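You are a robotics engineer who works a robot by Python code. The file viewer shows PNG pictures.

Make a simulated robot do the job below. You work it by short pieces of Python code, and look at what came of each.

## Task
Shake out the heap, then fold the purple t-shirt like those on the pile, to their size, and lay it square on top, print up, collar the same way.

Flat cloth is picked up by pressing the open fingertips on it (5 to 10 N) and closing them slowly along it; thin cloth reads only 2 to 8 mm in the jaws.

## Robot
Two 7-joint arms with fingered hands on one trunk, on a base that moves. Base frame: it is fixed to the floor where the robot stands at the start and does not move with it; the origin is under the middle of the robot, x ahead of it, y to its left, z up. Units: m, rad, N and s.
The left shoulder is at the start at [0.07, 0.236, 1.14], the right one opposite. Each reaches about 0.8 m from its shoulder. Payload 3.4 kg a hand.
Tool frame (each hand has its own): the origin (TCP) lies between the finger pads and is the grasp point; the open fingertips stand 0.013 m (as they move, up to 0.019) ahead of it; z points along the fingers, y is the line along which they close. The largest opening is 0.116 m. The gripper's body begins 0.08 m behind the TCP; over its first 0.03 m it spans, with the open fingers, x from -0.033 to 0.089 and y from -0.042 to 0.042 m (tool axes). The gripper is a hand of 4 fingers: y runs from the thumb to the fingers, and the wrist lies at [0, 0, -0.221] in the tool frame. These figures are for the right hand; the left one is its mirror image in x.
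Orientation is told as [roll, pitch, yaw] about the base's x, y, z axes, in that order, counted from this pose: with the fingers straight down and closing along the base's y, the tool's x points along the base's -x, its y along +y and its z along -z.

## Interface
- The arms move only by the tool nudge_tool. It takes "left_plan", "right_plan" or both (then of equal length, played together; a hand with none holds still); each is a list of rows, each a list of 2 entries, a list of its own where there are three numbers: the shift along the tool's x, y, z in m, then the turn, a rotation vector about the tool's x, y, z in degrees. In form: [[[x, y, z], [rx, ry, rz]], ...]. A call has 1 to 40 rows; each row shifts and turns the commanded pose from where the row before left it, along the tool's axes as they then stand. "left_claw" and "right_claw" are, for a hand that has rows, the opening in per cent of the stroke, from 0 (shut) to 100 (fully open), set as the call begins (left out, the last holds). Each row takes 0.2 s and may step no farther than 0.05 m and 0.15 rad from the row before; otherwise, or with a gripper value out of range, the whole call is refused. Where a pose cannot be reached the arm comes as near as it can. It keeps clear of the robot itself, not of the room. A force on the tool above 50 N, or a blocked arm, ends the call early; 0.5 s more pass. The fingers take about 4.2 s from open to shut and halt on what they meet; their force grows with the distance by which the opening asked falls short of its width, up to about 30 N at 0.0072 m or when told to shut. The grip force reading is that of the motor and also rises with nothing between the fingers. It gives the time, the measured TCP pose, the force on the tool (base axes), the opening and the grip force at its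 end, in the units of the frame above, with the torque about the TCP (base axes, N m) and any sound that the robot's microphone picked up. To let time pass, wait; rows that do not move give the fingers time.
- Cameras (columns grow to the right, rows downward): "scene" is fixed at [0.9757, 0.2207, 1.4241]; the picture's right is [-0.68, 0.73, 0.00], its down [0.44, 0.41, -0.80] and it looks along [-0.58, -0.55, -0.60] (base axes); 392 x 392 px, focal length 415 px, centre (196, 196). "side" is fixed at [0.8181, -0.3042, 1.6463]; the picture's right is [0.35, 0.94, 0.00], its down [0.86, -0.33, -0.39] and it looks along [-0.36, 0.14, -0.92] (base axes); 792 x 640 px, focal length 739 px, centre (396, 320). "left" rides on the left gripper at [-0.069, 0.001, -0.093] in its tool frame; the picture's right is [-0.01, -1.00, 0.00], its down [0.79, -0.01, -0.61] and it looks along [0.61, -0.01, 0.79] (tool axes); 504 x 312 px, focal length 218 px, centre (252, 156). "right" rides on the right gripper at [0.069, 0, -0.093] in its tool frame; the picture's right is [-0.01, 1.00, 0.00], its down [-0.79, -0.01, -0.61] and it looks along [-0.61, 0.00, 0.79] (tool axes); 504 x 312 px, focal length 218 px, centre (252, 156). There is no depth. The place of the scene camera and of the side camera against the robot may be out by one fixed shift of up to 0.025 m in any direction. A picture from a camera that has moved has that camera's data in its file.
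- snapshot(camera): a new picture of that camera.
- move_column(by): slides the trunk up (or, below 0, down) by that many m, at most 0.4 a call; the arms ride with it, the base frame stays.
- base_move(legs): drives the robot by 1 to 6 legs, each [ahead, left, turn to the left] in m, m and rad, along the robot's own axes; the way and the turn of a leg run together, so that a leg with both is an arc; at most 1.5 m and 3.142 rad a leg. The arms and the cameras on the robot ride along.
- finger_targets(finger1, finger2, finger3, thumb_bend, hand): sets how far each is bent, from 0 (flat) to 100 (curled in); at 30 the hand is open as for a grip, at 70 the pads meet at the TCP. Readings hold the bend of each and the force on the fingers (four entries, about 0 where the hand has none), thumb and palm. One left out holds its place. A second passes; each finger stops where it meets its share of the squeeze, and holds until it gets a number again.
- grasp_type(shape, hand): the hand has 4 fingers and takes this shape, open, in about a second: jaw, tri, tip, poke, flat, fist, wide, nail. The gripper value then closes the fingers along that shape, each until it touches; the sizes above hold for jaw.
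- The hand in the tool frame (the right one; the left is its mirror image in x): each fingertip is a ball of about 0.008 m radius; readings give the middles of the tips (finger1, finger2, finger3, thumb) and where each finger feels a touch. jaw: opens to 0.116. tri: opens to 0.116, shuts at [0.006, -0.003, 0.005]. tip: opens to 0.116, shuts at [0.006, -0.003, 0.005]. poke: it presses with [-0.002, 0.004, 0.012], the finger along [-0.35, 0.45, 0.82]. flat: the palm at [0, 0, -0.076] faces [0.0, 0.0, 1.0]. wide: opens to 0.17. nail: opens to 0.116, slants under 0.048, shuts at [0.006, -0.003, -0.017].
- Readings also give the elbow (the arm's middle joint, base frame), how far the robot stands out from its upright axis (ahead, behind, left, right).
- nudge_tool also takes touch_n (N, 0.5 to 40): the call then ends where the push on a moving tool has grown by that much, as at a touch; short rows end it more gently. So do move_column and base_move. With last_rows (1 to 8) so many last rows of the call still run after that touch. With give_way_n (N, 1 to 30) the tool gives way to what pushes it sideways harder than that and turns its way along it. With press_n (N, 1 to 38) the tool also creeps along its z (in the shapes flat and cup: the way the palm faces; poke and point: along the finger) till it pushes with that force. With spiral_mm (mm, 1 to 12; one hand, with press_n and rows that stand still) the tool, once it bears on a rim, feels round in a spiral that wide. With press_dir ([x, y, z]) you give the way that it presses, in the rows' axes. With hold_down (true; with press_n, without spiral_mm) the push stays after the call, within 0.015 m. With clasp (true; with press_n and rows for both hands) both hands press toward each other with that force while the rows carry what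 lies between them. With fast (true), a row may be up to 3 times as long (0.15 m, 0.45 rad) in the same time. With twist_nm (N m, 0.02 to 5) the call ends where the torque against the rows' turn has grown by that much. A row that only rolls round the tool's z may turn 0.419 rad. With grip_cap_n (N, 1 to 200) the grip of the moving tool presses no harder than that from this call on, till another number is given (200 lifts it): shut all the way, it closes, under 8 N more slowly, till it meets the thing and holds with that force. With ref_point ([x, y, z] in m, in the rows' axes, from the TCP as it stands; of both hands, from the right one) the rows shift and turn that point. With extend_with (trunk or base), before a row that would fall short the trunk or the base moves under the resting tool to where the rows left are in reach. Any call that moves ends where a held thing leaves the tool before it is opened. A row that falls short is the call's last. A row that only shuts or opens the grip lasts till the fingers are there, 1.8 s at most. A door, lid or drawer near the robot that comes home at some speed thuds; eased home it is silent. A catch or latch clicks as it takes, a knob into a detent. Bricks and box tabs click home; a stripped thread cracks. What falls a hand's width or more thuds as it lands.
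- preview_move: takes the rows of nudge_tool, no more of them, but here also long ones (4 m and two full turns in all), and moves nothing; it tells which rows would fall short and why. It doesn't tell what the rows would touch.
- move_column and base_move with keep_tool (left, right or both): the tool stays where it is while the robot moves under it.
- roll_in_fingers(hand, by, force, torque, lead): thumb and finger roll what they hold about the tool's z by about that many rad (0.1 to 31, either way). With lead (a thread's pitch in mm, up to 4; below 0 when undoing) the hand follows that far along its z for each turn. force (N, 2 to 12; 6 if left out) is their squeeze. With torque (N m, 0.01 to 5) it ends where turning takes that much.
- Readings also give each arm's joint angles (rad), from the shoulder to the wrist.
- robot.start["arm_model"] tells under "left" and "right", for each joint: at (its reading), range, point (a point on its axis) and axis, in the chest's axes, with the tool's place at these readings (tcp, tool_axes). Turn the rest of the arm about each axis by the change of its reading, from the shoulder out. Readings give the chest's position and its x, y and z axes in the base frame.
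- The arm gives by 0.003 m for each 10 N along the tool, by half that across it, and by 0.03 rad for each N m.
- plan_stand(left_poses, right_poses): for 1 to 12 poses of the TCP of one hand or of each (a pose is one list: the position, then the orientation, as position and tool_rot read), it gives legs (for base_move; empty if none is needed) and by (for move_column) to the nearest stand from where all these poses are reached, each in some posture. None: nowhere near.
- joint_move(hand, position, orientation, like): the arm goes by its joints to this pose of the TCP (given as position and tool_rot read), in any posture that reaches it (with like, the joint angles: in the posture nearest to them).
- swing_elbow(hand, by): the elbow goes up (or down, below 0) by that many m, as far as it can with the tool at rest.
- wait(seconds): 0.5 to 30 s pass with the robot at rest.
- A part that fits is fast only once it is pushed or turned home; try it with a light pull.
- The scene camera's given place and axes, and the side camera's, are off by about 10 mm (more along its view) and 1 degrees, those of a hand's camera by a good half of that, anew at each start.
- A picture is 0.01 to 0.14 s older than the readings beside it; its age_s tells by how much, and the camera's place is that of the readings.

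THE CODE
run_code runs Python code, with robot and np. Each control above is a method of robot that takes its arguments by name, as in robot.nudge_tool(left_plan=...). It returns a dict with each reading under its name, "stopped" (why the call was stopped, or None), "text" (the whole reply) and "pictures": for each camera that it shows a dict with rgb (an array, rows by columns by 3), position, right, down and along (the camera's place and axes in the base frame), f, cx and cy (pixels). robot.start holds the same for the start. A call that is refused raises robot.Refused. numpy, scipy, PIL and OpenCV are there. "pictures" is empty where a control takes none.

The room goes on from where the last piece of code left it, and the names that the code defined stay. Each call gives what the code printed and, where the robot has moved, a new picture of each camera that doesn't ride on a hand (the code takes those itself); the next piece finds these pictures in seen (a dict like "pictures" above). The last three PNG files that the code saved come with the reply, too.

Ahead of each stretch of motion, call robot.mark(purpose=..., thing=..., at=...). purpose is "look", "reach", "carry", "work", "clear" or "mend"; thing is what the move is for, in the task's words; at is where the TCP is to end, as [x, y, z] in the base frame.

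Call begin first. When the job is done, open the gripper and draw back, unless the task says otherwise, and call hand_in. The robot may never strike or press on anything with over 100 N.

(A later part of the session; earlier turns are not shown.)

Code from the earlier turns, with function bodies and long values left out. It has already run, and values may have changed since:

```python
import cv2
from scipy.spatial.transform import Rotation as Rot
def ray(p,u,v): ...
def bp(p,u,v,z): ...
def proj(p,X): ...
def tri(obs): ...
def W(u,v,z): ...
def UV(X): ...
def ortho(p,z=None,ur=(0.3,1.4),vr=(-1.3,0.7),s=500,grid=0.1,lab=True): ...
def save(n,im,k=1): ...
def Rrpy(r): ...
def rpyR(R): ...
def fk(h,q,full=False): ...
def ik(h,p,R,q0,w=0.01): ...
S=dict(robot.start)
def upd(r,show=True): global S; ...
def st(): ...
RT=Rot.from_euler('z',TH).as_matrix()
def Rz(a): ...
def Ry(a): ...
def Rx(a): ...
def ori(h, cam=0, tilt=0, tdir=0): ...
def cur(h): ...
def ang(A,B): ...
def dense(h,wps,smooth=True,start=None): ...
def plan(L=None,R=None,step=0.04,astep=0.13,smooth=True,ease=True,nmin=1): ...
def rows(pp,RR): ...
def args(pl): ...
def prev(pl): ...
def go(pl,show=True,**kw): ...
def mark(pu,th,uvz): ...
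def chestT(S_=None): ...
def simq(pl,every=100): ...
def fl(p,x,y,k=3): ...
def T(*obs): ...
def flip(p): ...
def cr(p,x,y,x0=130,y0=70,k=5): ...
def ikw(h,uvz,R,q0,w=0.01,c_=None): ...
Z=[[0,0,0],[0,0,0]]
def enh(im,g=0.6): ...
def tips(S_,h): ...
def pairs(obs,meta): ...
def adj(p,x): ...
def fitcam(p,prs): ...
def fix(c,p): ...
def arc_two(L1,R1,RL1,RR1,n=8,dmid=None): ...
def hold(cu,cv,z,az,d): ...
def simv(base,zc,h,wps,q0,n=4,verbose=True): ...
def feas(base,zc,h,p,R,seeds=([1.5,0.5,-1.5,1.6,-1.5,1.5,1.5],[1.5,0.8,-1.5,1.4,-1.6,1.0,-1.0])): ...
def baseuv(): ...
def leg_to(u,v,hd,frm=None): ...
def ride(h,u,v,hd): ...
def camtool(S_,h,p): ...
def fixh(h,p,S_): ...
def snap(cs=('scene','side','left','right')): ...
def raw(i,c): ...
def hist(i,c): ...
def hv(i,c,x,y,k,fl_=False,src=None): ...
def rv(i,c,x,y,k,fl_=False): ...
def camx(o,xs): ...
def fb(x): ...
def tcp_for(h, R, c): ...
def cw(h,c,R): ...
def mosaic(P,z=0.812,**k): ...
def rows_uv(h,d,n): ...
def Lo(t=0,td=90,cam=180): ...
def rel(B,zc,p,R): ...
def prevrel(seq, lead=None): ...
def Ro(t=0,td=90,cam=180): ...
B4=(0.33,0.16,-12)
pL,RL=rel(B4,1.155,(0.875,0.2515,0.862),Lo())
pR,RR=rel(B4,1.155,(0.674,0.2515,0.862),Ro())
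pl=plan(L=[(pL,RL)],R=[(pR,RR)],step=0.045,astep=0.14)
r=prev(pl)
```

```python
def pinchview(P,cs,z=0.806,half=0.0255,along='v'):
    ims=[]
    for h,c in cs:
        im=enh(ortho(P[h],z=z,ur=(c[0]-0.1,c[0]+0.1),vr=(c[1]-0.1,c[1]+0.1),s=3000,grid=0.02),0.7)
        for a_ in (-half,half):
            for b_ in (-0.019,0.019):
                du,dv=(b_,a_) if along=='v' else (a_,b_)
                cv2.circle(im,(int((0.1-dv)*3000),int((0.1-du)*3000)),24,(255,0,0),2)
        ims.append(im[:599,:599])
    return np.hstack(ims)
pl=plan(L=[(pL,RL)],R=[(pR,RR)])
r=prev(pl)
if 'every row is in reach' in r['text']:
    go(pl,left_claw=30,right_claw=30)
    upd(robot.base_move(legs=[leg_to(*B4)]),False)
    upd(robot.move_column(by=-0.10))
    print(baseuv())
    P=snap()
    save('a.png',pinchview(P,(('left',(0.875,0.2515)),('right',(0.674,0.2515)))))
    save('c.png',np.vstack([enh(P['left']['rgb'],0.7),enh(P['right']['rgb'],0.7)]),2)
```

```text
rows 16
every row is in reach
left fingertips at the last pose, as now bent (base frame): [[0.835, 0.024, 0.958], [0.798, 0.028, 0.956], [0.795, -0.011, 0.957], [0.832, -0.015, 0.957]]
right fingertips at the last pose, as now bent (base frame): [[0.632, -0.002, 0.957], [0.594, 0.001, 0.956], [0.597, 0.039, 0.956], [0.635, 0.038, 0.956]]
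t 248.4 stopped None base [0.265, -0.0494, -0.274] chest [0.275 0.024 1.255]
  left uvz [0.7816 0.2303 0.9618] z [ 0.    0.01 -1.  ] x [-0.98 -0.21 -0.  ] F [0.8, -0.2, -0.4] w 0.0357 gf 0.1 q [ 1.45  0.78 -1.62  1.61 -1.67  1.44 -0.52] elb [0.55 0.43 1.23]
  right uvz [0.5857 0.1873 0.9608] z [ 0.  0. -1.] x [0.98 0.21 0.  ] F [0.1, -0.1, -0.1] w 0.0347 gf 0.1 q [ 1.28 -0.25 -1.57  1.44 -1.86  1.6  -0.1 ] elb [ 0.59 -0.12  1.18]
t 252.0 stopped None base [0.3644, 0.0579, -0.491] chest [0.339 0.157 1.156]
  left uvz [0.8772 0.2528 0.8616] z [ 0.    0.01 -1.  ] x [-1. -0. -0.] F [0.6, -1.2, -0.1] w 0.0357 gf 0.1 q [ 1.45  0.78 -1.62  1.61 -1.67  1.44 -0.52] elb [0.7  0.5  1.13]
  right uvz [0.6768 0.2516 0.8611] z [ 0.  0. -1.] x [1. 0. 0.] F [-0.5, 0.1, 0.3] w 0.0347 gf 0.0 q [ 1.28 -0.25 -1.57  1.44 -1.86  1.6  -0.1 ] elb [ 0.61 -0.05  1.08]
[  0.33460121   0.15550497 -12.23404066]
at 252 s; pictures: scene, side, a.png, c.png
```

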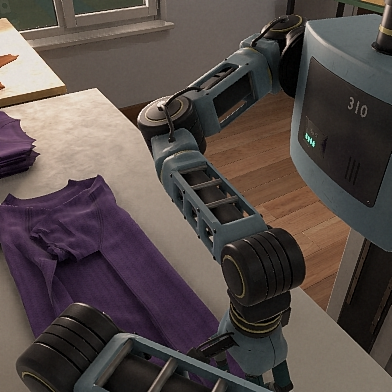

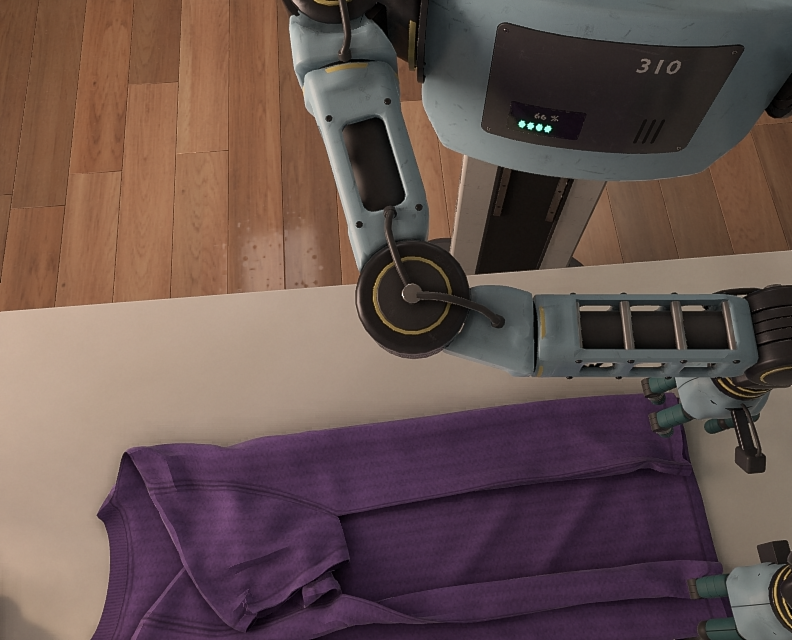

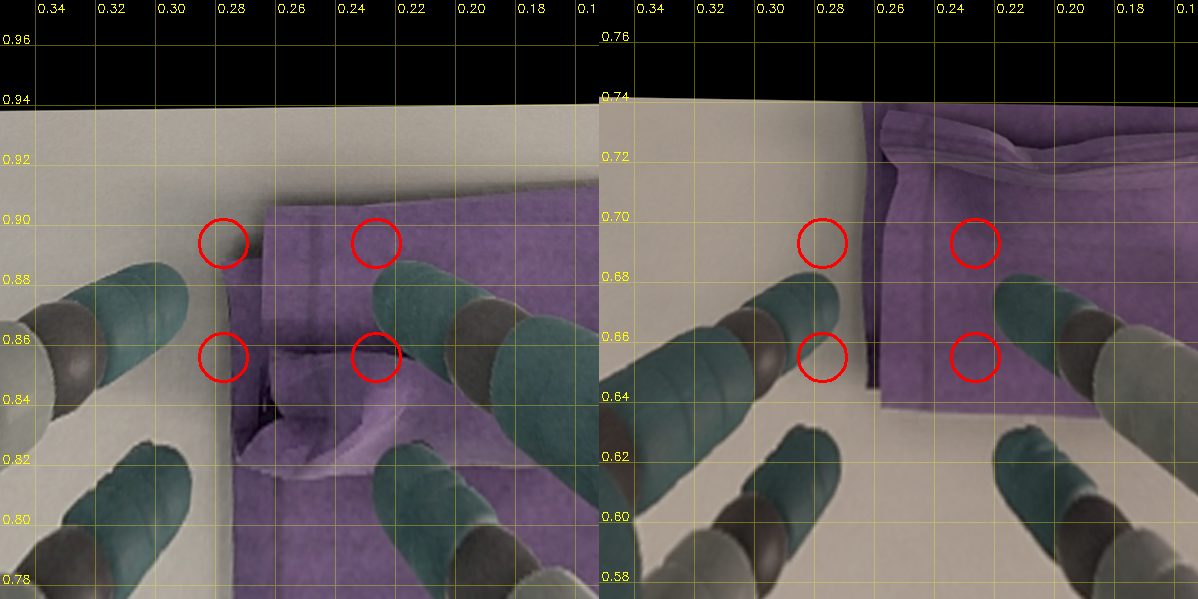

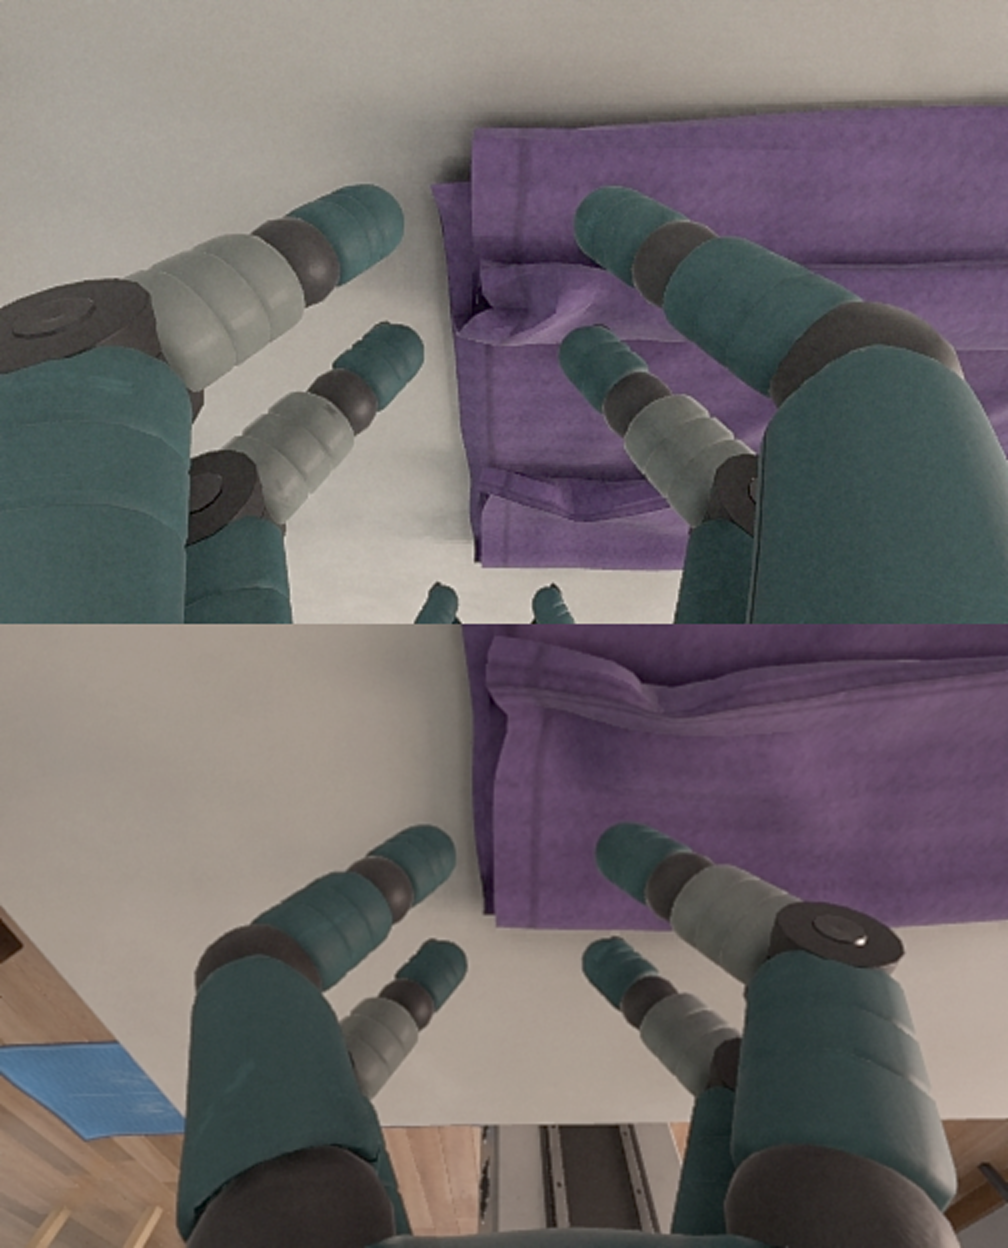

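```python
Pstrip=P
save('b.png',enh(ortho(P['side'],z=0.808,ur=(0.58,0.95),vr=(-0.48,0.33),s=1600,grid=0.05),0.7))
mark('reach','purple t-shirt',(0.873,0.261,0.816))
pl=plan(L=[((0.874,0.26,0.835),Lo()),((0.873,0.261,0.8195),Lo())],R=[((0.675,0.2495,0.835),Ro()),((0.675,0.249,0.8195),Ro())],step=0.014)
r=prev(pl)
if 'every row is in reach' in r['text']:
    go(pl)
    upd(robot.nudge_tool(left_plan=[Z]*5,right_plan=[Z]*5,press_n=6))
    print(np.round([UV(x) for x in tips(S,'left')],3),np.round([UV(x) for x in tips(S,'right')],3))
    P=snap(('left','right'))
    save('c.png',np.vstack([enh(P['left']['rgb'],0.7),enh(P['right']['rgb'],0.7)]),2)
```

```text
rows 4
every row is in reach
left fingertips at the last pose, as now bent (base frame): [[0.936, 0.031, 0.815], [0.899, 0.04, 0.814], [0.886, -0.008, 0.815], [0.921, -0.018, 0.814]]
right fingertips at the last pose, as now bent (base frame): [[0.728, 0.025, 0.814], [0.692, 0.036, 0.814], [0.706, 0.084, 0.814], [0.742, 0.073, 0.814]]
t 253.3 stopped None base [0.3644, 0.0579, -0.491] chest [0.338 0.157 1.156]
  left uvz [0.8725 0.2606 0.82  ] z [-0. -0. -1.] x [-1. -0.  0.] F [0.5, -1.0, 1.7] w 0.0357 gf 0.0 q [ 1.37  0.79 -1.65  1.59 -1.72  1.35 -0.54] elb [0.69 0.5  1.11]
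  right uvz [0.6746 0.249  0.8194] z [ 0.  0. -1.] x [1. 0. 0.] F [0.1, 0.2, 1.2] w 0.0347 gf 0.0 q [ 1.22 -0.24 -1.65  1.4  -1.91  1.52 -0.12] elb [ 0.61 -0.05  1.07]
t 254.6 stopped None base [0.3643, 0.0579, -0.491] chest [0.337 0.157 1.156]
  left uvz [0.8727 0.2604 0.8185] z [-0.   -0.01 -1.  ] x [-1. -0.  0.] F [-0.1, 0.0, 4.3] w 0.0341 gf 0.0 q [ 1.37  0.79 -1.65  1.58 -1.71  1.35 -0.55] elb [0.69 0.5  1.11]
  right uvz [0.6742 0.2491 0.8174] z [ 0. -0. -1.] x [1. 0. 0.] F [1.1, -0.1, 5.0] w 0.0347 gf 0.0 q [ 1.22 -0.25 -1.66  1.4  -1.91  1.52 -0.12] elb [ 0.61 -0.05  1.06]
[[0.891 0.286 0.814]
 [0.853 0.285 0.813]
 [0.854 0.235 0.814]
 [0.892 0.234 0.813]] [[0.693 0.224 0.813]
 [0.656 0.224 0.812]
 [0.656 0.274 0.812]
 [0.692 0.274 0.812]]
at 255 s; pictures: scene, side, b.png, c.png
```

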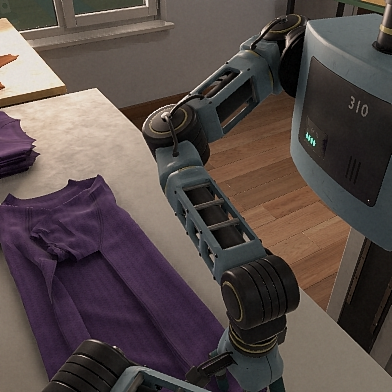

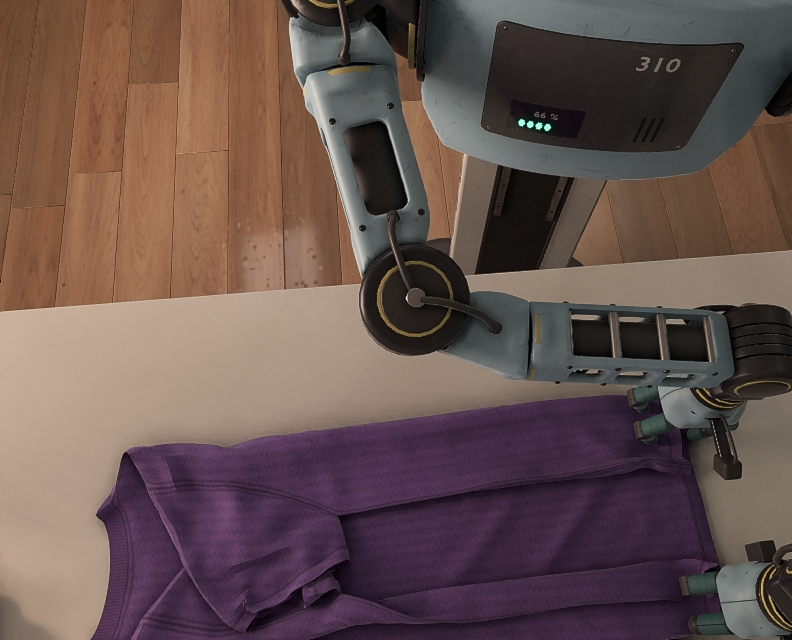

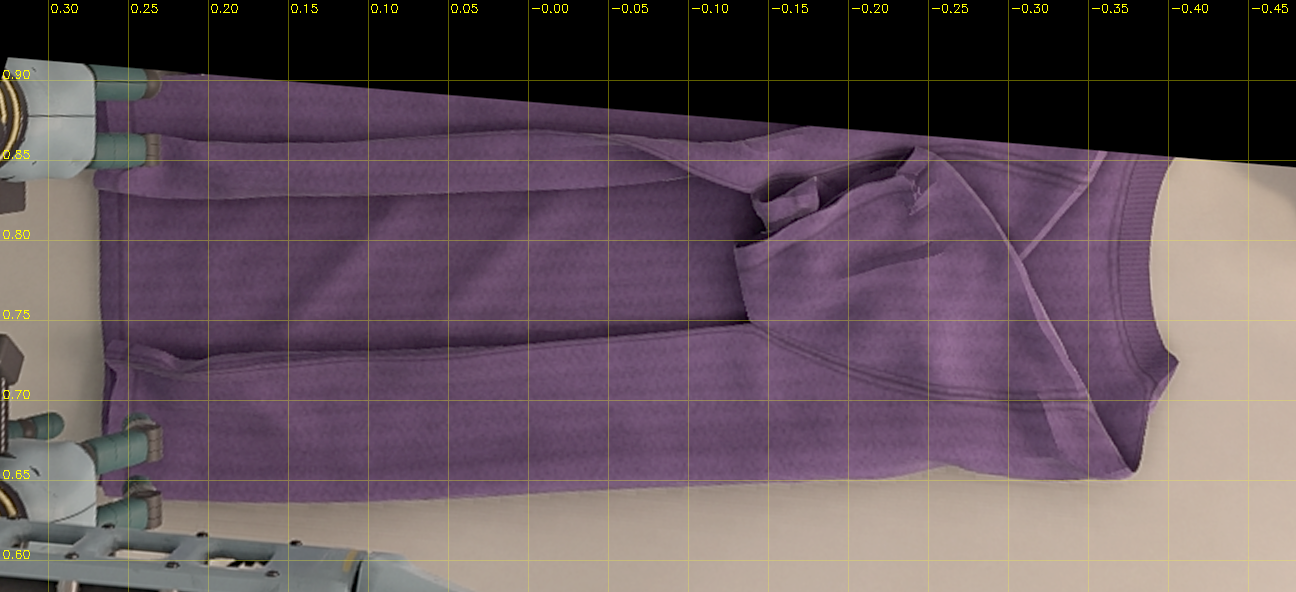

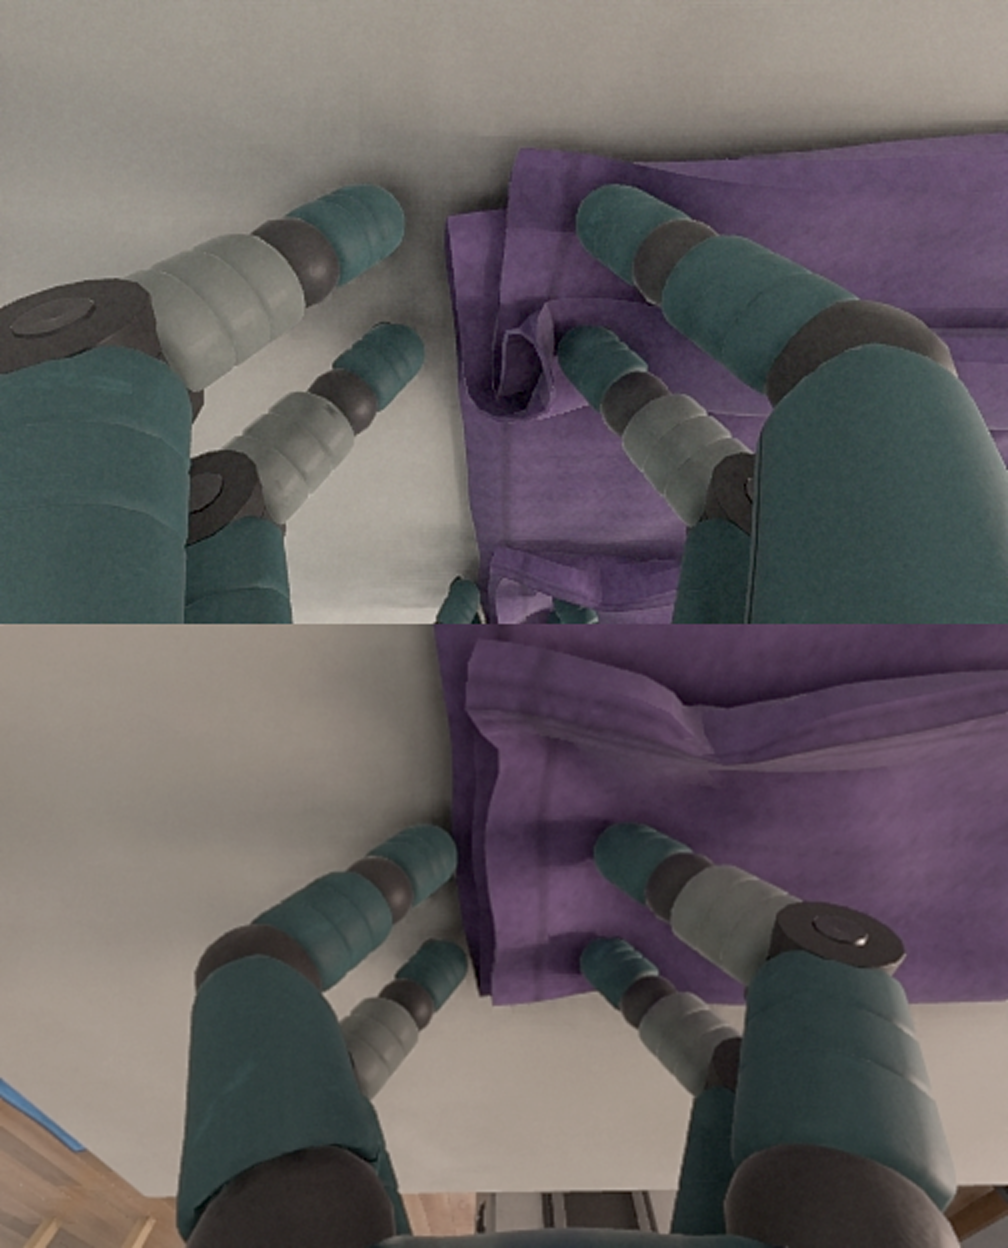

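```python
mark('work','purple t-shirt',(0.873,0.25,0.817))
pL=UV(cur('left')[0]);pR=UV(cur('right')[0])
pl=plan(L=[(pL+[0,0,-0.0018],Lo(4.5,-90))],R=[(pR+[0,0,-0.0013],Ro(3.5,-90))],nmin=2)
a=args(pl)
upd(robot.nudge_tool(left_plan=a['left_plan']+[Z]*2,right_plan=a['right_plan']+[Z]*2,press_n=7))
print(np.round([UV(x) for x in tips(S,'left')],3),np.round([UV(x) for x in tips(S,'right')],3))
upd(robot.nudge_tool(left_plan=rows_uv('left',(0,-0.012,0),7)+[Z]*2,right_plan=rows_uv('right',(0,-0.010,0),7)+[Z]*2,press_n=7,left_claw=0,right_claw=0))
P=snap(('left','right'))
save('c.png',np.vstack([enh(P['left']['rgb'],0.7),enh(P['right']['rgb'],0.7)]),2)
```

```text
t 256.0 stopped None base [0.3643, 0.0579, -0.491] chest [0.337 0.157 1.156]
  left uvz [0.8726 0.2606 0.8162] z [-0.   -0.07 -1.  ] x [-1.  0. -0.] F [1.3, -0.2, 6.5] w 0.0357 gf 0.0 q [ 1.35  0.83 -1.63  1.6  -1.69  1.29 -0.58] elb [0.69 0.51 1.11]
  right uvz [0.6741 0.2494 0.816 ] z [-0.   -0.06 -1.  ] x [ 1.  0. -0.] F [0.4, 0.9, 4.2] w 0.0344 gf 0.0 q [ 1.23 -0.3  -1.67  1.33 -1.9   1.56 -0.13] elb [ 0.61 -0.03  1.07]
[[0.891 0.286 0.81 ]
 [0.853 0.285 0.809]
 [0.853 0.235 0.814]
 [0.891 0.236 0.813]] [[0.693 0.224 0.813]
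 [0.655 0.224 0.812]
 [0.656 0.273 0.809]
 [0.692 0.274 0.809]]
t 258.5 stopped None base [0.3643, 0.0579, -0.491] chest [0.337 0.157 1.156]
  left uvz [0.8722 0.248  0.8166] z [ 0.   -0.07 -1.  ] x [-1.  0. -0.] F [-0.2, -2.4, 6.1] w 0.0 gf 29.5 q [ 1.35  0.8  -1.62  1.59 -1.7   1.3  -0.56] elb [0.69 0.5  1.11]
  right uvz [0.6739 0.24   0.8166] z [-0.   -0.06 -1.  ] x [ 1.  0. -0.] F [0.2, 1.2, 6.2] w 0.0 gf 30.1 q [ 1.23 -0.26 -1.67  1.37 -1.9   1.56 -0.12] elb [ 0.61 -0.04  1.07]
at 259 s; pictures: scene, side, c.png
```

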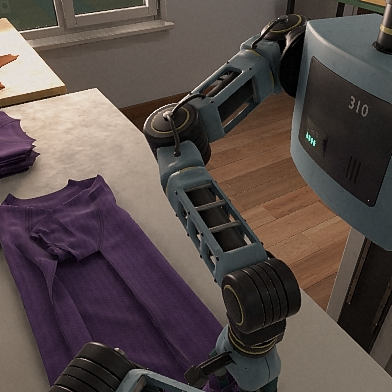

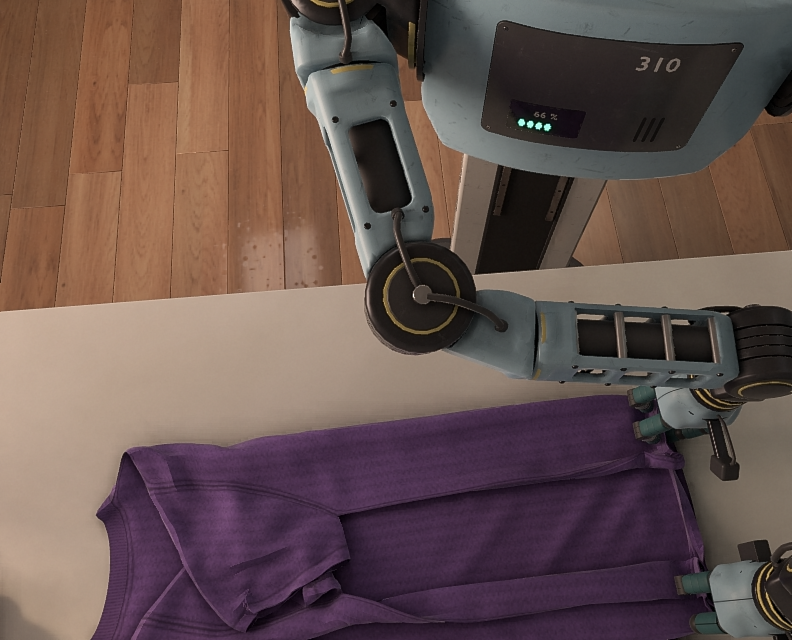

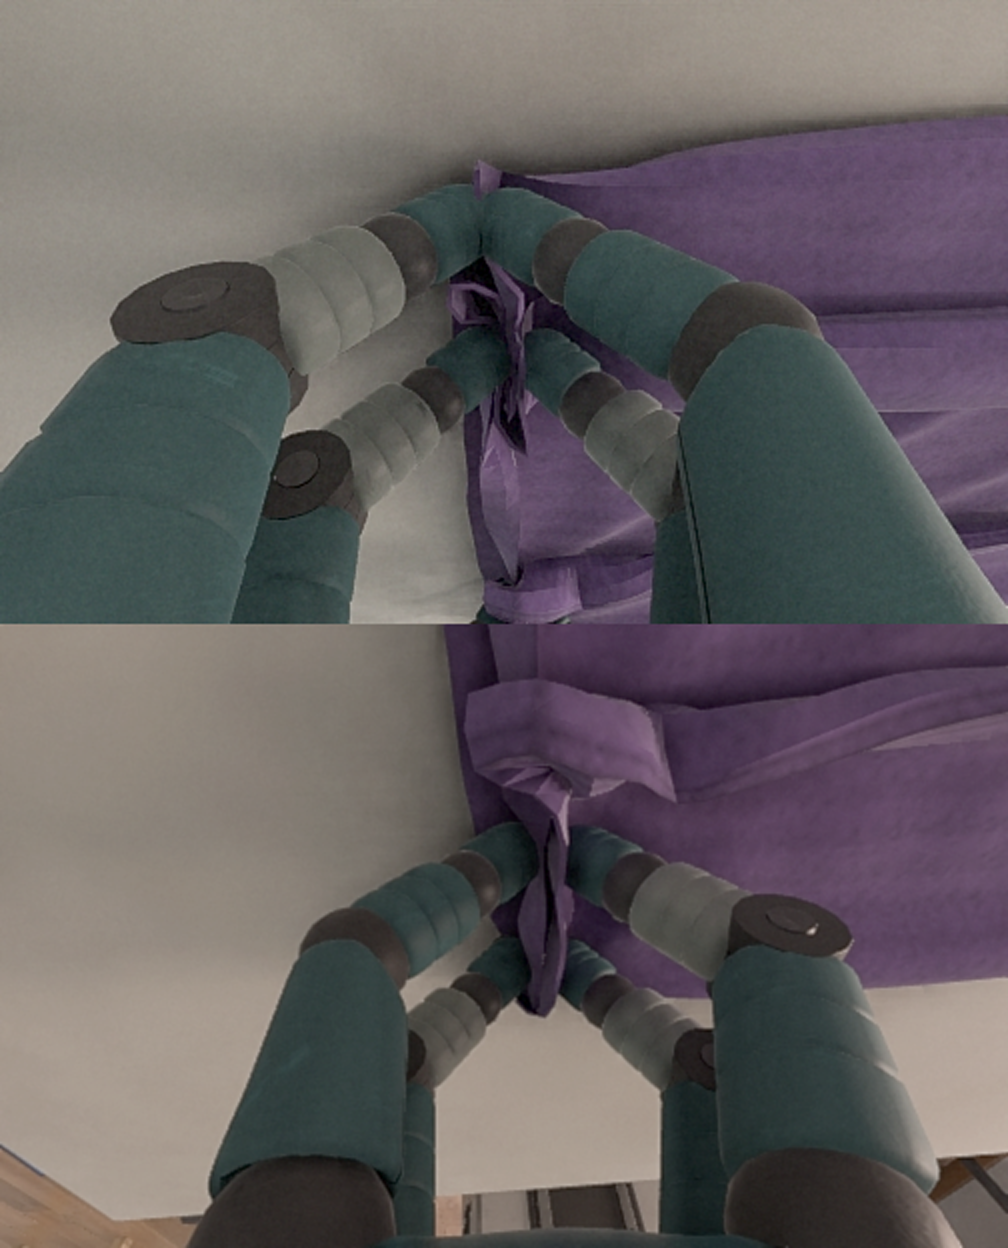

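```python
mark('work','purple t-shirt',(0.875,-0.365,0.835))
pl=plan(L=[((0.873,0.225,0.86),Lo(-3)),((0.874,0.16,0.935),Lo(3)),((0.876,0.078,0.99),Lo(11))],
        R=[((0.674,0.217,0.86),Ro(-3)),((0.675,0.152,0.935),Ro(3)),((0.677,0.070,0.99),Ro(11))],step=0.028)
r=prev(pl);simq(pl)
if 'every row is in reach' in r['text']:
    go(pl)
    P=snap()
    save('c.png',np.vstack([enh(P['left']['rgb'],0.7),enh(P['right']['rgb'],0.7)]),2)
    save('b.png',enh(P['scene']['rgb'],0.7),2.5)
```

```text
rows 9
every row is in reach
left fingertips at the last pose, as now bent (base frame): [[0.884, -0.164, 0.984], [0.847, -0.157, 0.984], [0.842, -0.171, 0.982], [0.88, -0.173, 0.983]]
right fingertips at the last pose, as now bent (base frame): [[0.684, -0.136, 0.981], [0.648, -0.124, 0.981], [0.653, -0.109, 0.983], [0.689, -0.121, 0.983]]
left end [ 1.66  0.02 -1.54  0.91 -1.61  1.82 -0.48] maxerr 0.0
right end [ 1.36  0.49 -1.2   2.06 -1.57  1.7  -0.25] maxerr 0.0
t 261.9 stopped None base [0.3643, 0.0579, -0.491] chest [0.338 0.155 1.156]
  left uvz [0.8763 0.0774 0.9873] z [ 0.    0.19 -0.98] x [-1.  0.  0.] F [0.4, -0.7, -0.8] w 0.0 gf 30.1 q [ 1.67  0.04 -1.56  0.95 -1.58  1.81 -0.46] elb [0.72 0.3  1.18]
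  right uvz [0.6768 0.0684 0.9873] z [ 0.    0.19 -0.98] x [ 1.   -0.01  0.  ] F [0.1, -0.2, 0.1] w 0.0 gf 29.9 q [ 1.36  0.49 -1.21  2.08 -1.57  1.7  -0.23] elb [ 0.58 -0.25  1.11]
at 262 s; pictures: scene, side, c.png, b.png
```

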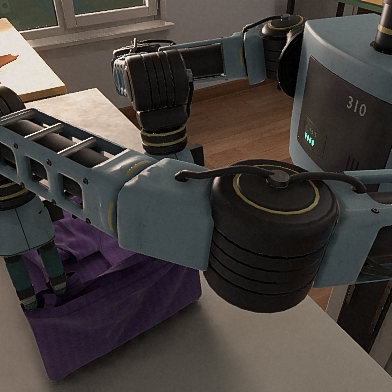

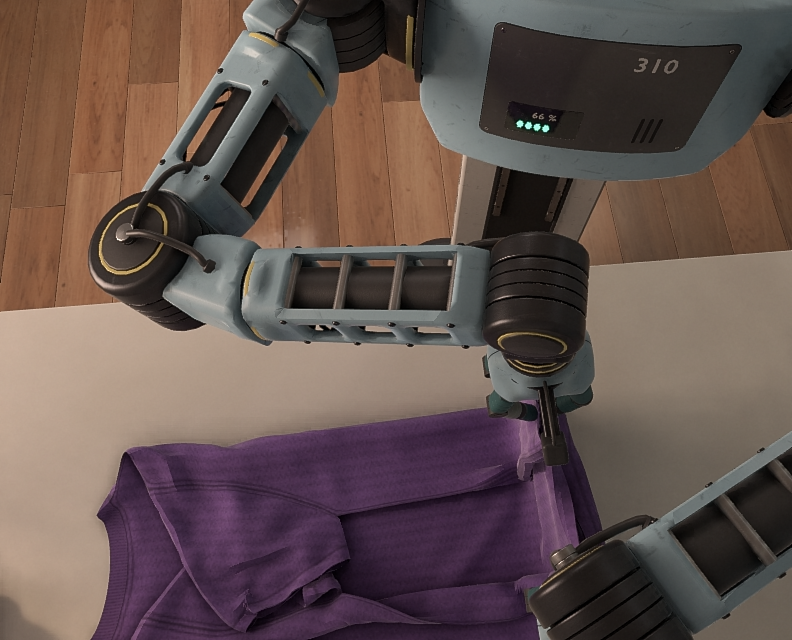

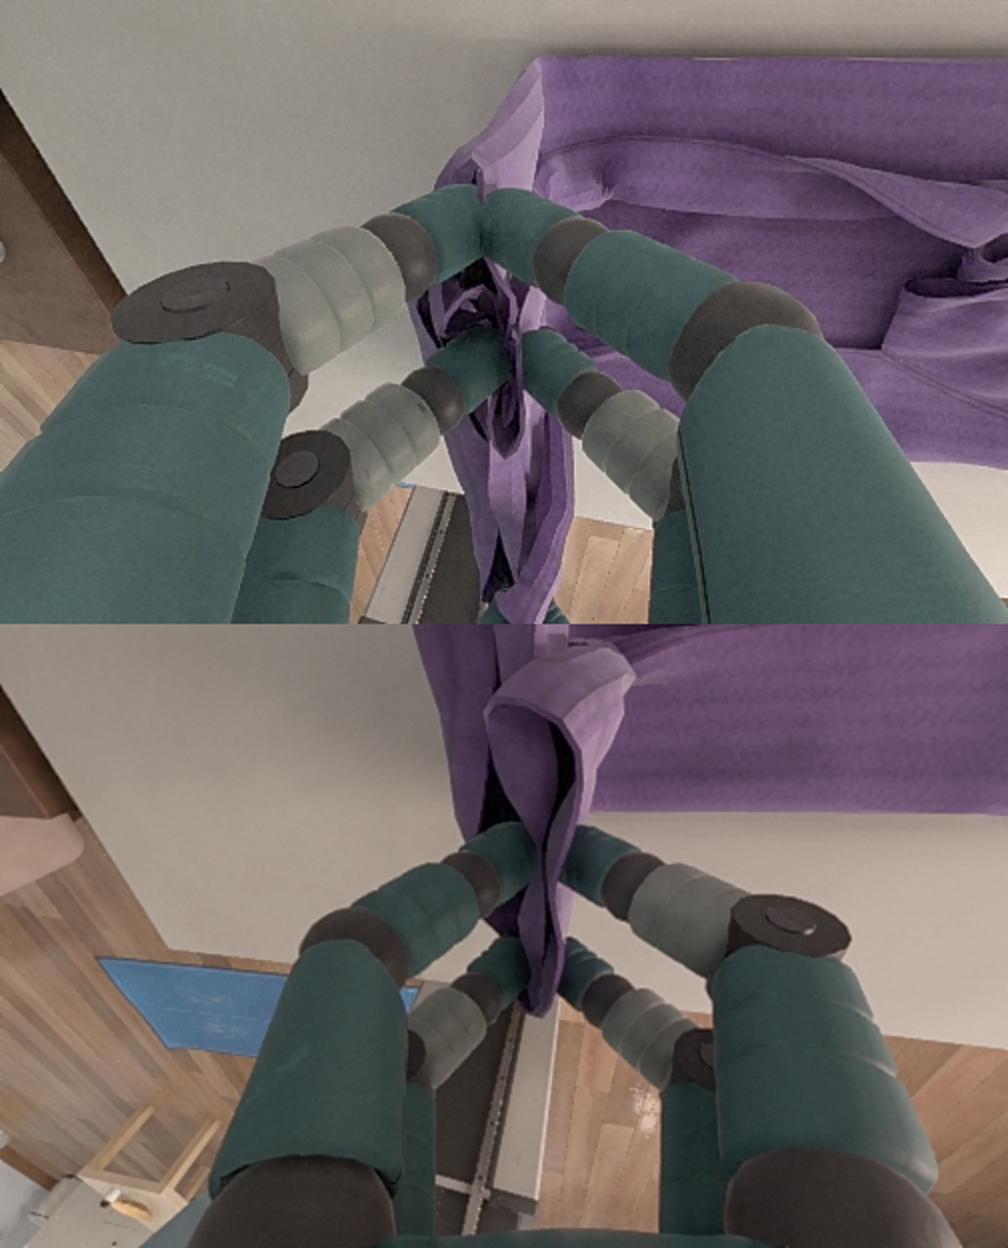

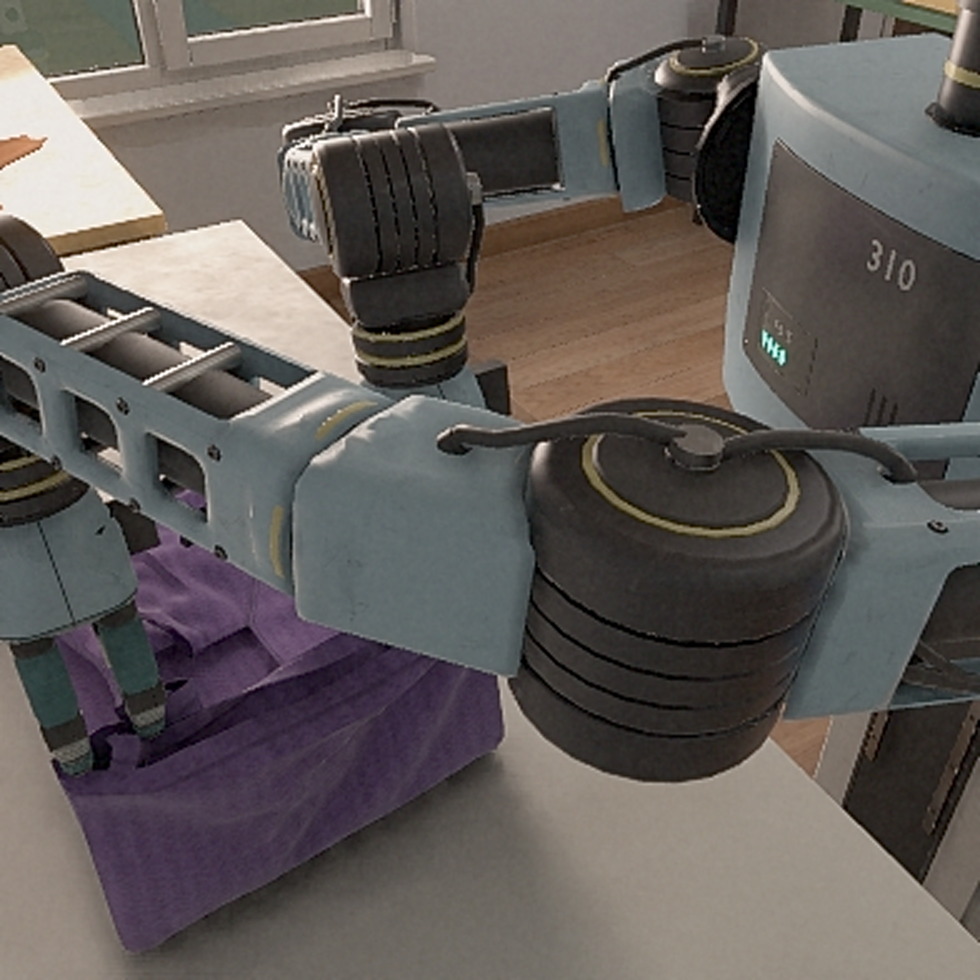

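```python
b=baseuv()
upd(robot.base_move(legs=[leg_to(b[0],b[1]-0.258,b[2])]))
print(baseuv())
P=snap()
save('a.png',enh(ortho(P['side'],z=0.812,ur=(0.58,0.95),vr=(-0.48,0.33),s=1500,grid=0.05),0.7))
save('c.png',np.vstack([enh(P['left']['rgb'],0.7),enh(P['right']['rgb'],0.7)]),2)
save('b.png',enh(P['scene']['rgb'],0.7),2.5)
```

```text
t 263.7 stopped None base [0.2946, -0.1905, -0.488] chest [ 0.339 -0.109  1.156]
  left uvz [ 0.8765 -0.1834  0.9868] z [ 0.    0.2  -0.98] x [-1.  0.  0.] F [0.0, -0.4, -0.8] w 0.0 gf 30.4 q [ 1.67  0.05 -1.56  0.96 -1.58  1.81 -0.46] elb [0.72 0.04 1.18]
  right uvz [ 0.6771 -0.1926  0.987 ] z [ 0.    0.19 -0.98] x [ 1.   -0.01  0.  ] F [0.1, -0.3, 0.4] w 0.0 gf 30.2 q [ 1.36  0.48 -1.21  2.07 -1.57  1.7  -0.22] elb [ 0.58 -0.5   1.11]
[  0.33551498  -0.10251395 -12.06215332]
at 264 s; pictures: scene, side, a.png, c.png, b.png
```

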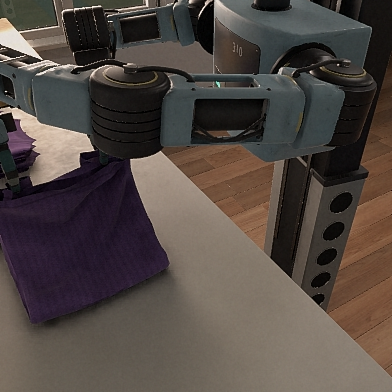

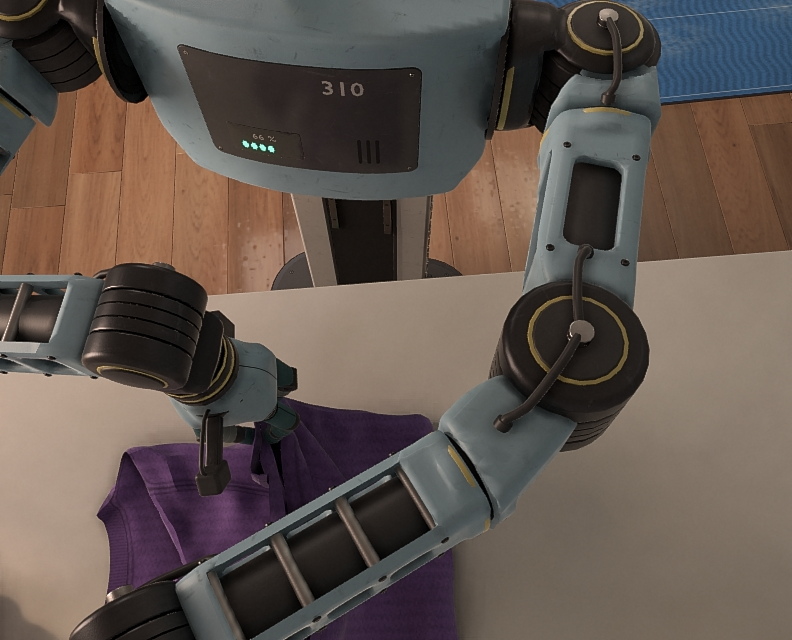

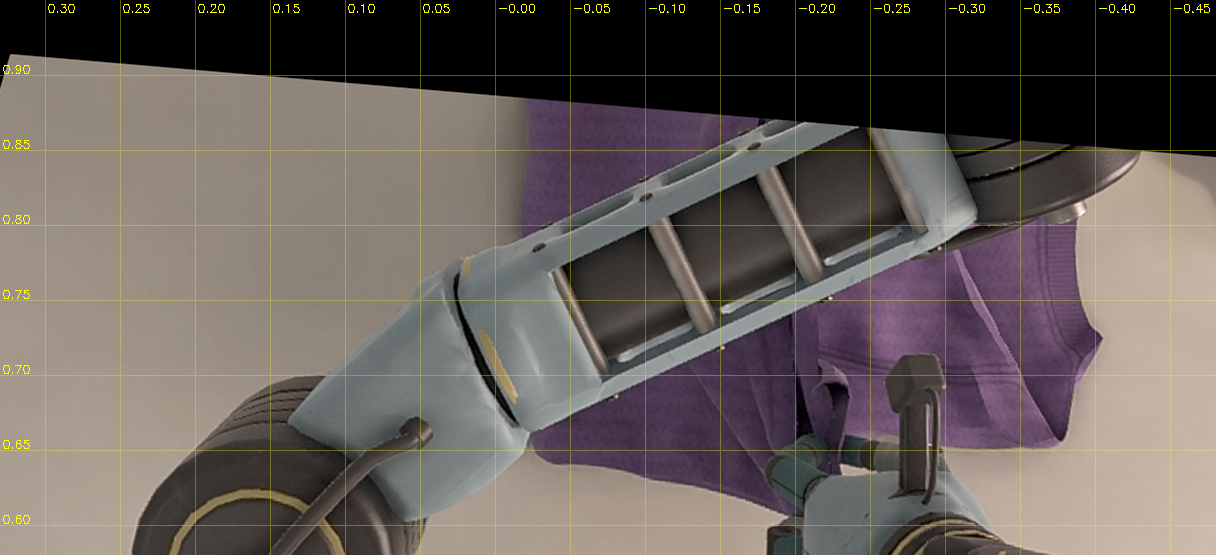

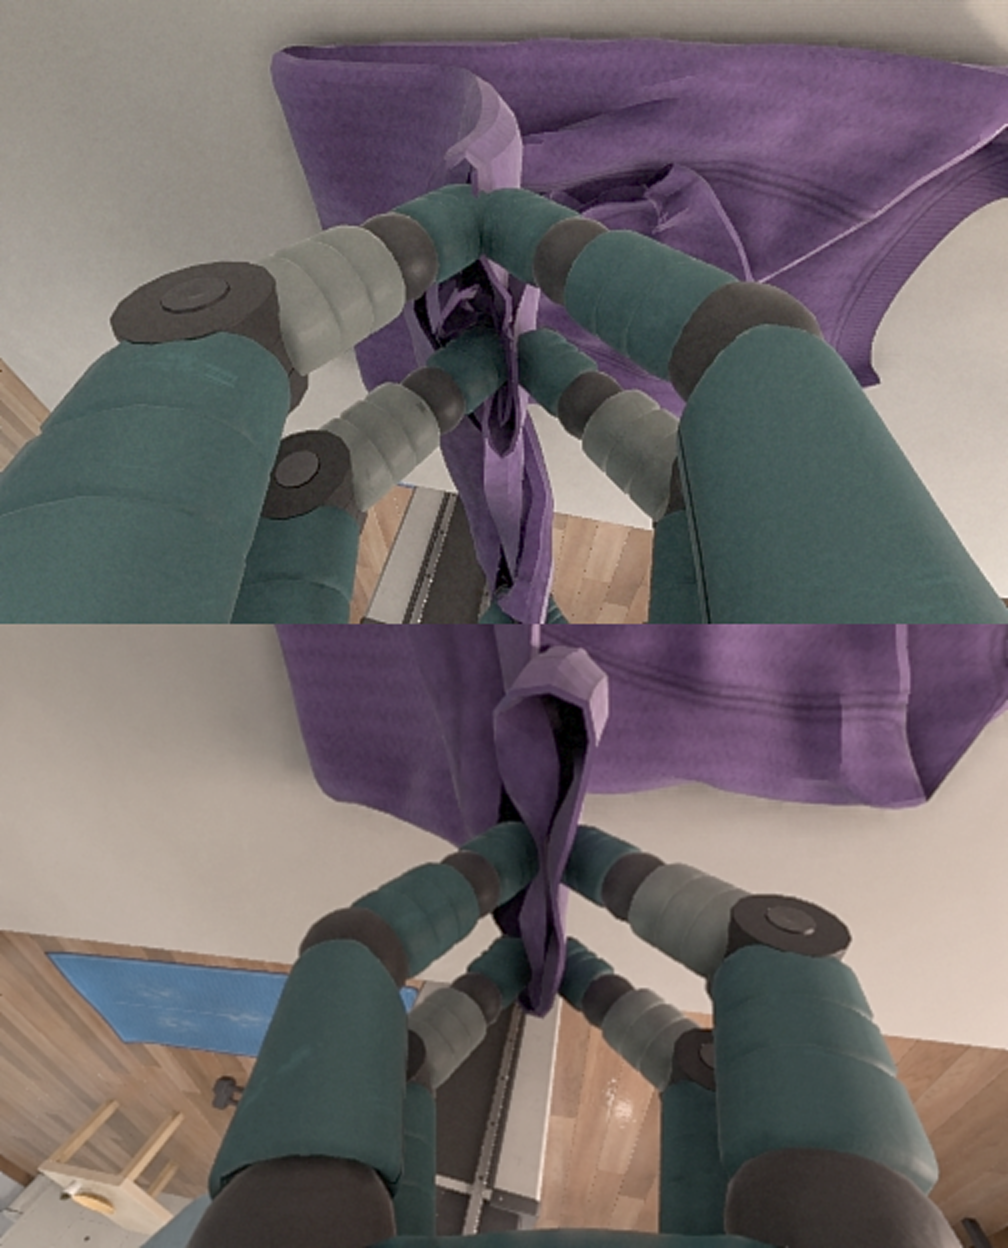

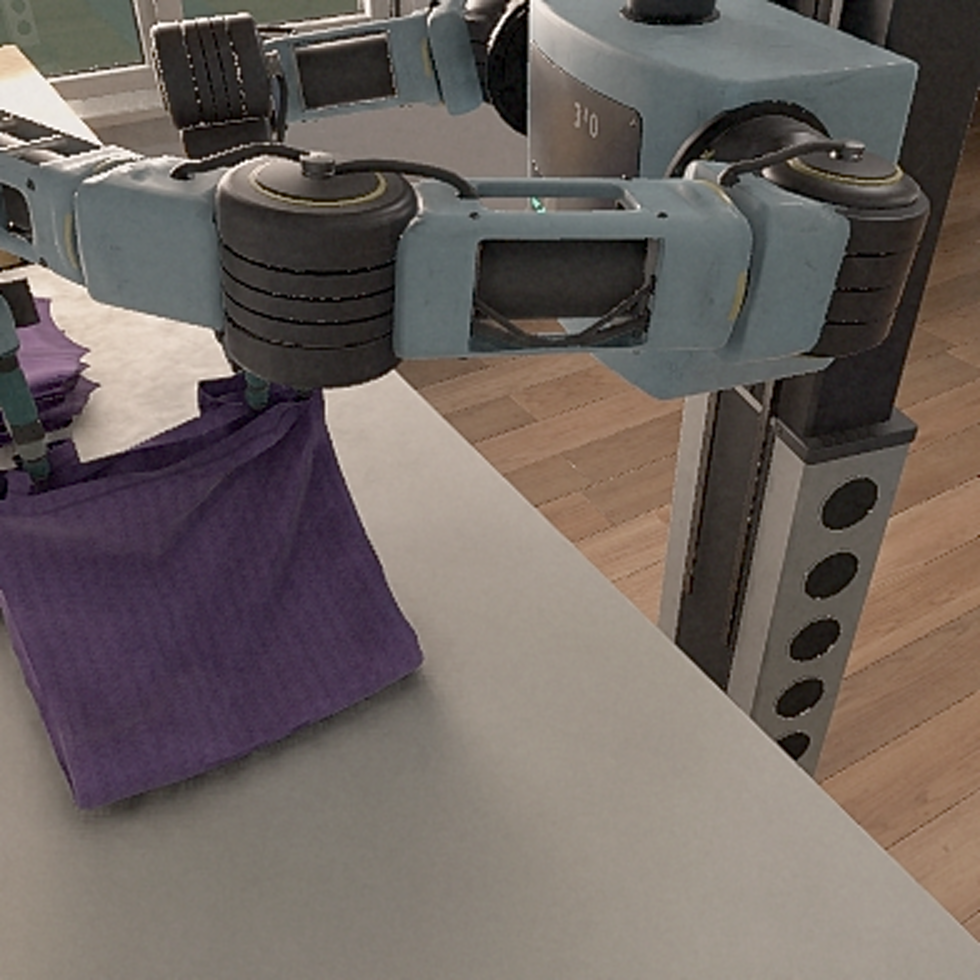

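```python
b=baseuv();B5=(b[0],-0.342,b[2])
pL,RL=cur('left');pR,RR=cur('right');pL=UV(pL);pR=UV(pR)
for h,p,R,e,Re in (('left',pL,RL,(0.882,-0.365,0.835),Lo(28)),('right',pR,RR,(0.684,-0.372,0.835),Ro(28))):
    q,_=simv(B5,1.156,h,[ride(h,*B5),(p,R),(e,Re)],S[h+'_joint angles'],n=8)
prevrel([(B5,1.156,(pL,RL),(pR,RR)),(B5,1.156,((0.882,-0.365,0.835),Lo(28)),((0.684,-0.372,0.835),Ro(28)))]);
```

```text
l [ 0.88 -0.42  0.99] q [ 1.67 -0.01 -1.57  0.87 -1.59  1.81 -0.5 ] err 0.000 reach 0.548 wrist(ch) [ 0.55 -0.01  0.05] elb z 1.18
   l [ 0.88 -0.18  0.99] q [ 1.73  0.83 -1.63  1.62 -1.57  1.78 -0.59] err 0.000 reach 0.440 wrist(ch) [0.5  0.23 0.05] elb z 1.19
   l [ 0.88 -0.36  0.84] q [ 1.4  -0.12 -1.78  0.64 -1.79  1.73 -0.57] err 0.000 reach 0.566 wrist(ch) [ 0.56 -0.01 -0.13] elb z 1.10
   r [ 0.68 -0.43  0.99] q [ 1.34  0.51 -1.2   2.07 -1.58  1.7  -0.26] err 0.000 reach 0.346 wrist(ch) [ 0.36 -0.06  0.05] elb z 1.11
   r [ 0.68 -0.19  0.99] q [ 1.49 -0.32 -1.36  1.39 -1.68  1.59 -0.08] err 0.000 reach 0.480 wrist(ch) [0.31 0.18 0.05] elb z 1.14
   r [ 0.68 -0.37  0.84] q [ 1.05  0.54 -1.45  1.95 -1.83  1.15 -0.44] err 0.000 reach 0.372 wrist(ch) [ 0.37 -0.06 -0.13] elb z 1.04
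every row is in reach
at 265 s; pictures: scene, side
```

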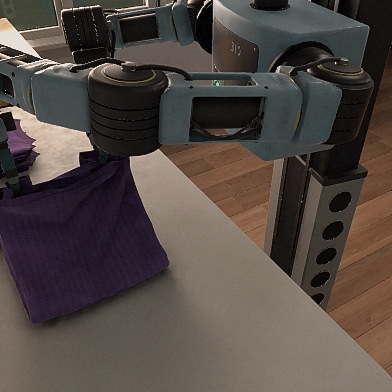

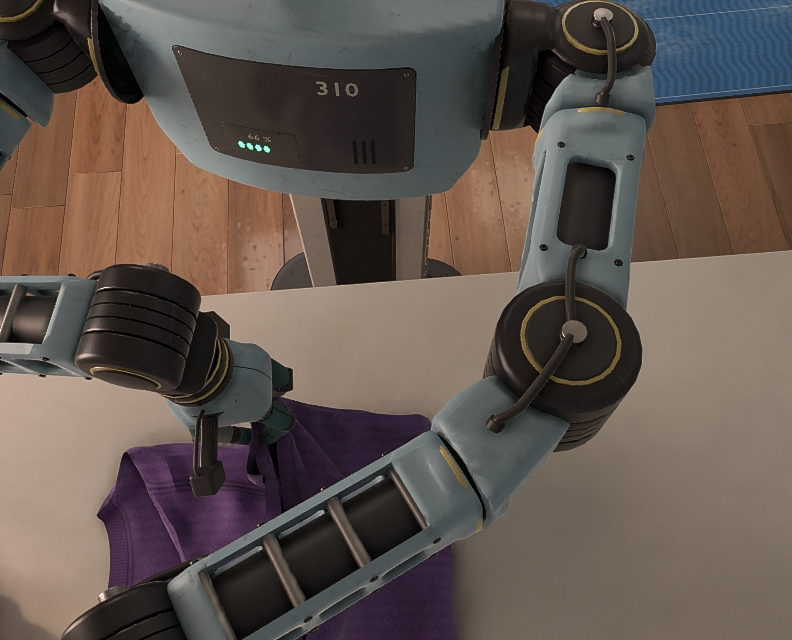

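```python
B5=(b[0],-0.345,b[2])
upd(robot.base_move(legs=[leg_to(*B5)],keep_tool='both'))
print(baseuv())
if not S['stopped']:
    pl=plan(L=[((0.880,-0.265,0.935),Lo(18)),((0.883,-0.335,0.868),Lo(25))],
            R=[((0.681,-0.273,0.935),Ro(18)),((0.685,-0.343,0.868),Ro(25))],step=0.025)
    r=prev(pl);simq(pl)
    if 'every row is in reach' in r['text']:
        go(pl)
        P=snap()
        save('a.png',enh(ortho(P['side'],z=0.815,ur=(0.58,0.95),vr=(-0.48,0.1),s=2000,grid=0.05),0.7))
        save('c.png',np.vstack([enh(P['left']['rgb'],0.7),enh(P['right']['rgb'],0.7)]),2)
        save('b.png',enh(P['scene']['rgb'],0.7),2.5)
```

```text
t 270.3 stopped None base [0.225, -0.4288, -0.488] chest [ 0.337 -0.348  1.156]
  left uvz [ 0.8755 -0.1823  0.9866] z [ 0.    0.19 -0.98] x [-1.  0. -0.] F [0.5, -0.8, -0.6] w 0.0 gf 29.4 q [ 1.67  0.87 -1.55  1.66 -1.61  1.82 -0.59] elb [0.68 0.01 1.18]
  right uvz [ 0.6764 -0.1923  0.9871] z [ 0.    0.19 -0.98] x [ 1. -0.  0.] F [0.0, -0.6, -0.2] w 0.0 gf 30.1 q [ 1.49 -0.35 -1.36  1.37 -1.68  1.6  -0.08] elb [ 0.62 -0.53  1.14]
[  0.33385441  -0.35076441 -12.06215332]
rows 8
every row is in reach
left fingertips at the last pose, as now bent (base frame): [[0.778, -0.563, 0.866], [0.74, -0.557, 0.866], [0.737, -0.569, 0.86], [0.774, -0.572, 0.863]]
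right fingertips at the last pose, as now bent (base frame): [[0.58, -0.533, 0.859], [0.544, -0.522, 0.859], [0.548, -0.507, 0.864], [0.584, -0.519, 0.865]]
left end [ 1.46  0.15 -1.69  1.03 -1.8   1.79 -0.47] maxerr 0.0
right end [ 1.13  0.39 -1.43  1.93 -1.83  1.26 -0.31] maxerr 0.0
t 272.8 stopped None base [0.225, -0.4286, -0.488] chest [ 0.338 -0.349  1.156]
  left uvz [ 0.8832 -0.3352  0.868 ] z [ 0.    0.42 -0.91] x [-1.    0.01  0.  ] F [0.2, -0.2, -0.9] w 0.0 gf 30.1 q [ 1.48  0.16 -1.72  1.06 -1.77  1.78 -0.46] elb [ 0.72 -0.17  1.13]
  right uvz [ 0.6851 -0.3434  0.868 ] z [ 0.    0.42 -0.91] x [ 1. -0.  0.] F [0.5, -0.8, 0.3] w 0.0 gf 29.6 q [ 1.16  0.39 -1.46  1.94 -1.83  1.24 -0.29] elb [ 0.57 -0.72  1.05]
at 273 s; pictures: scene, side, a.png, c.png, b.png
```

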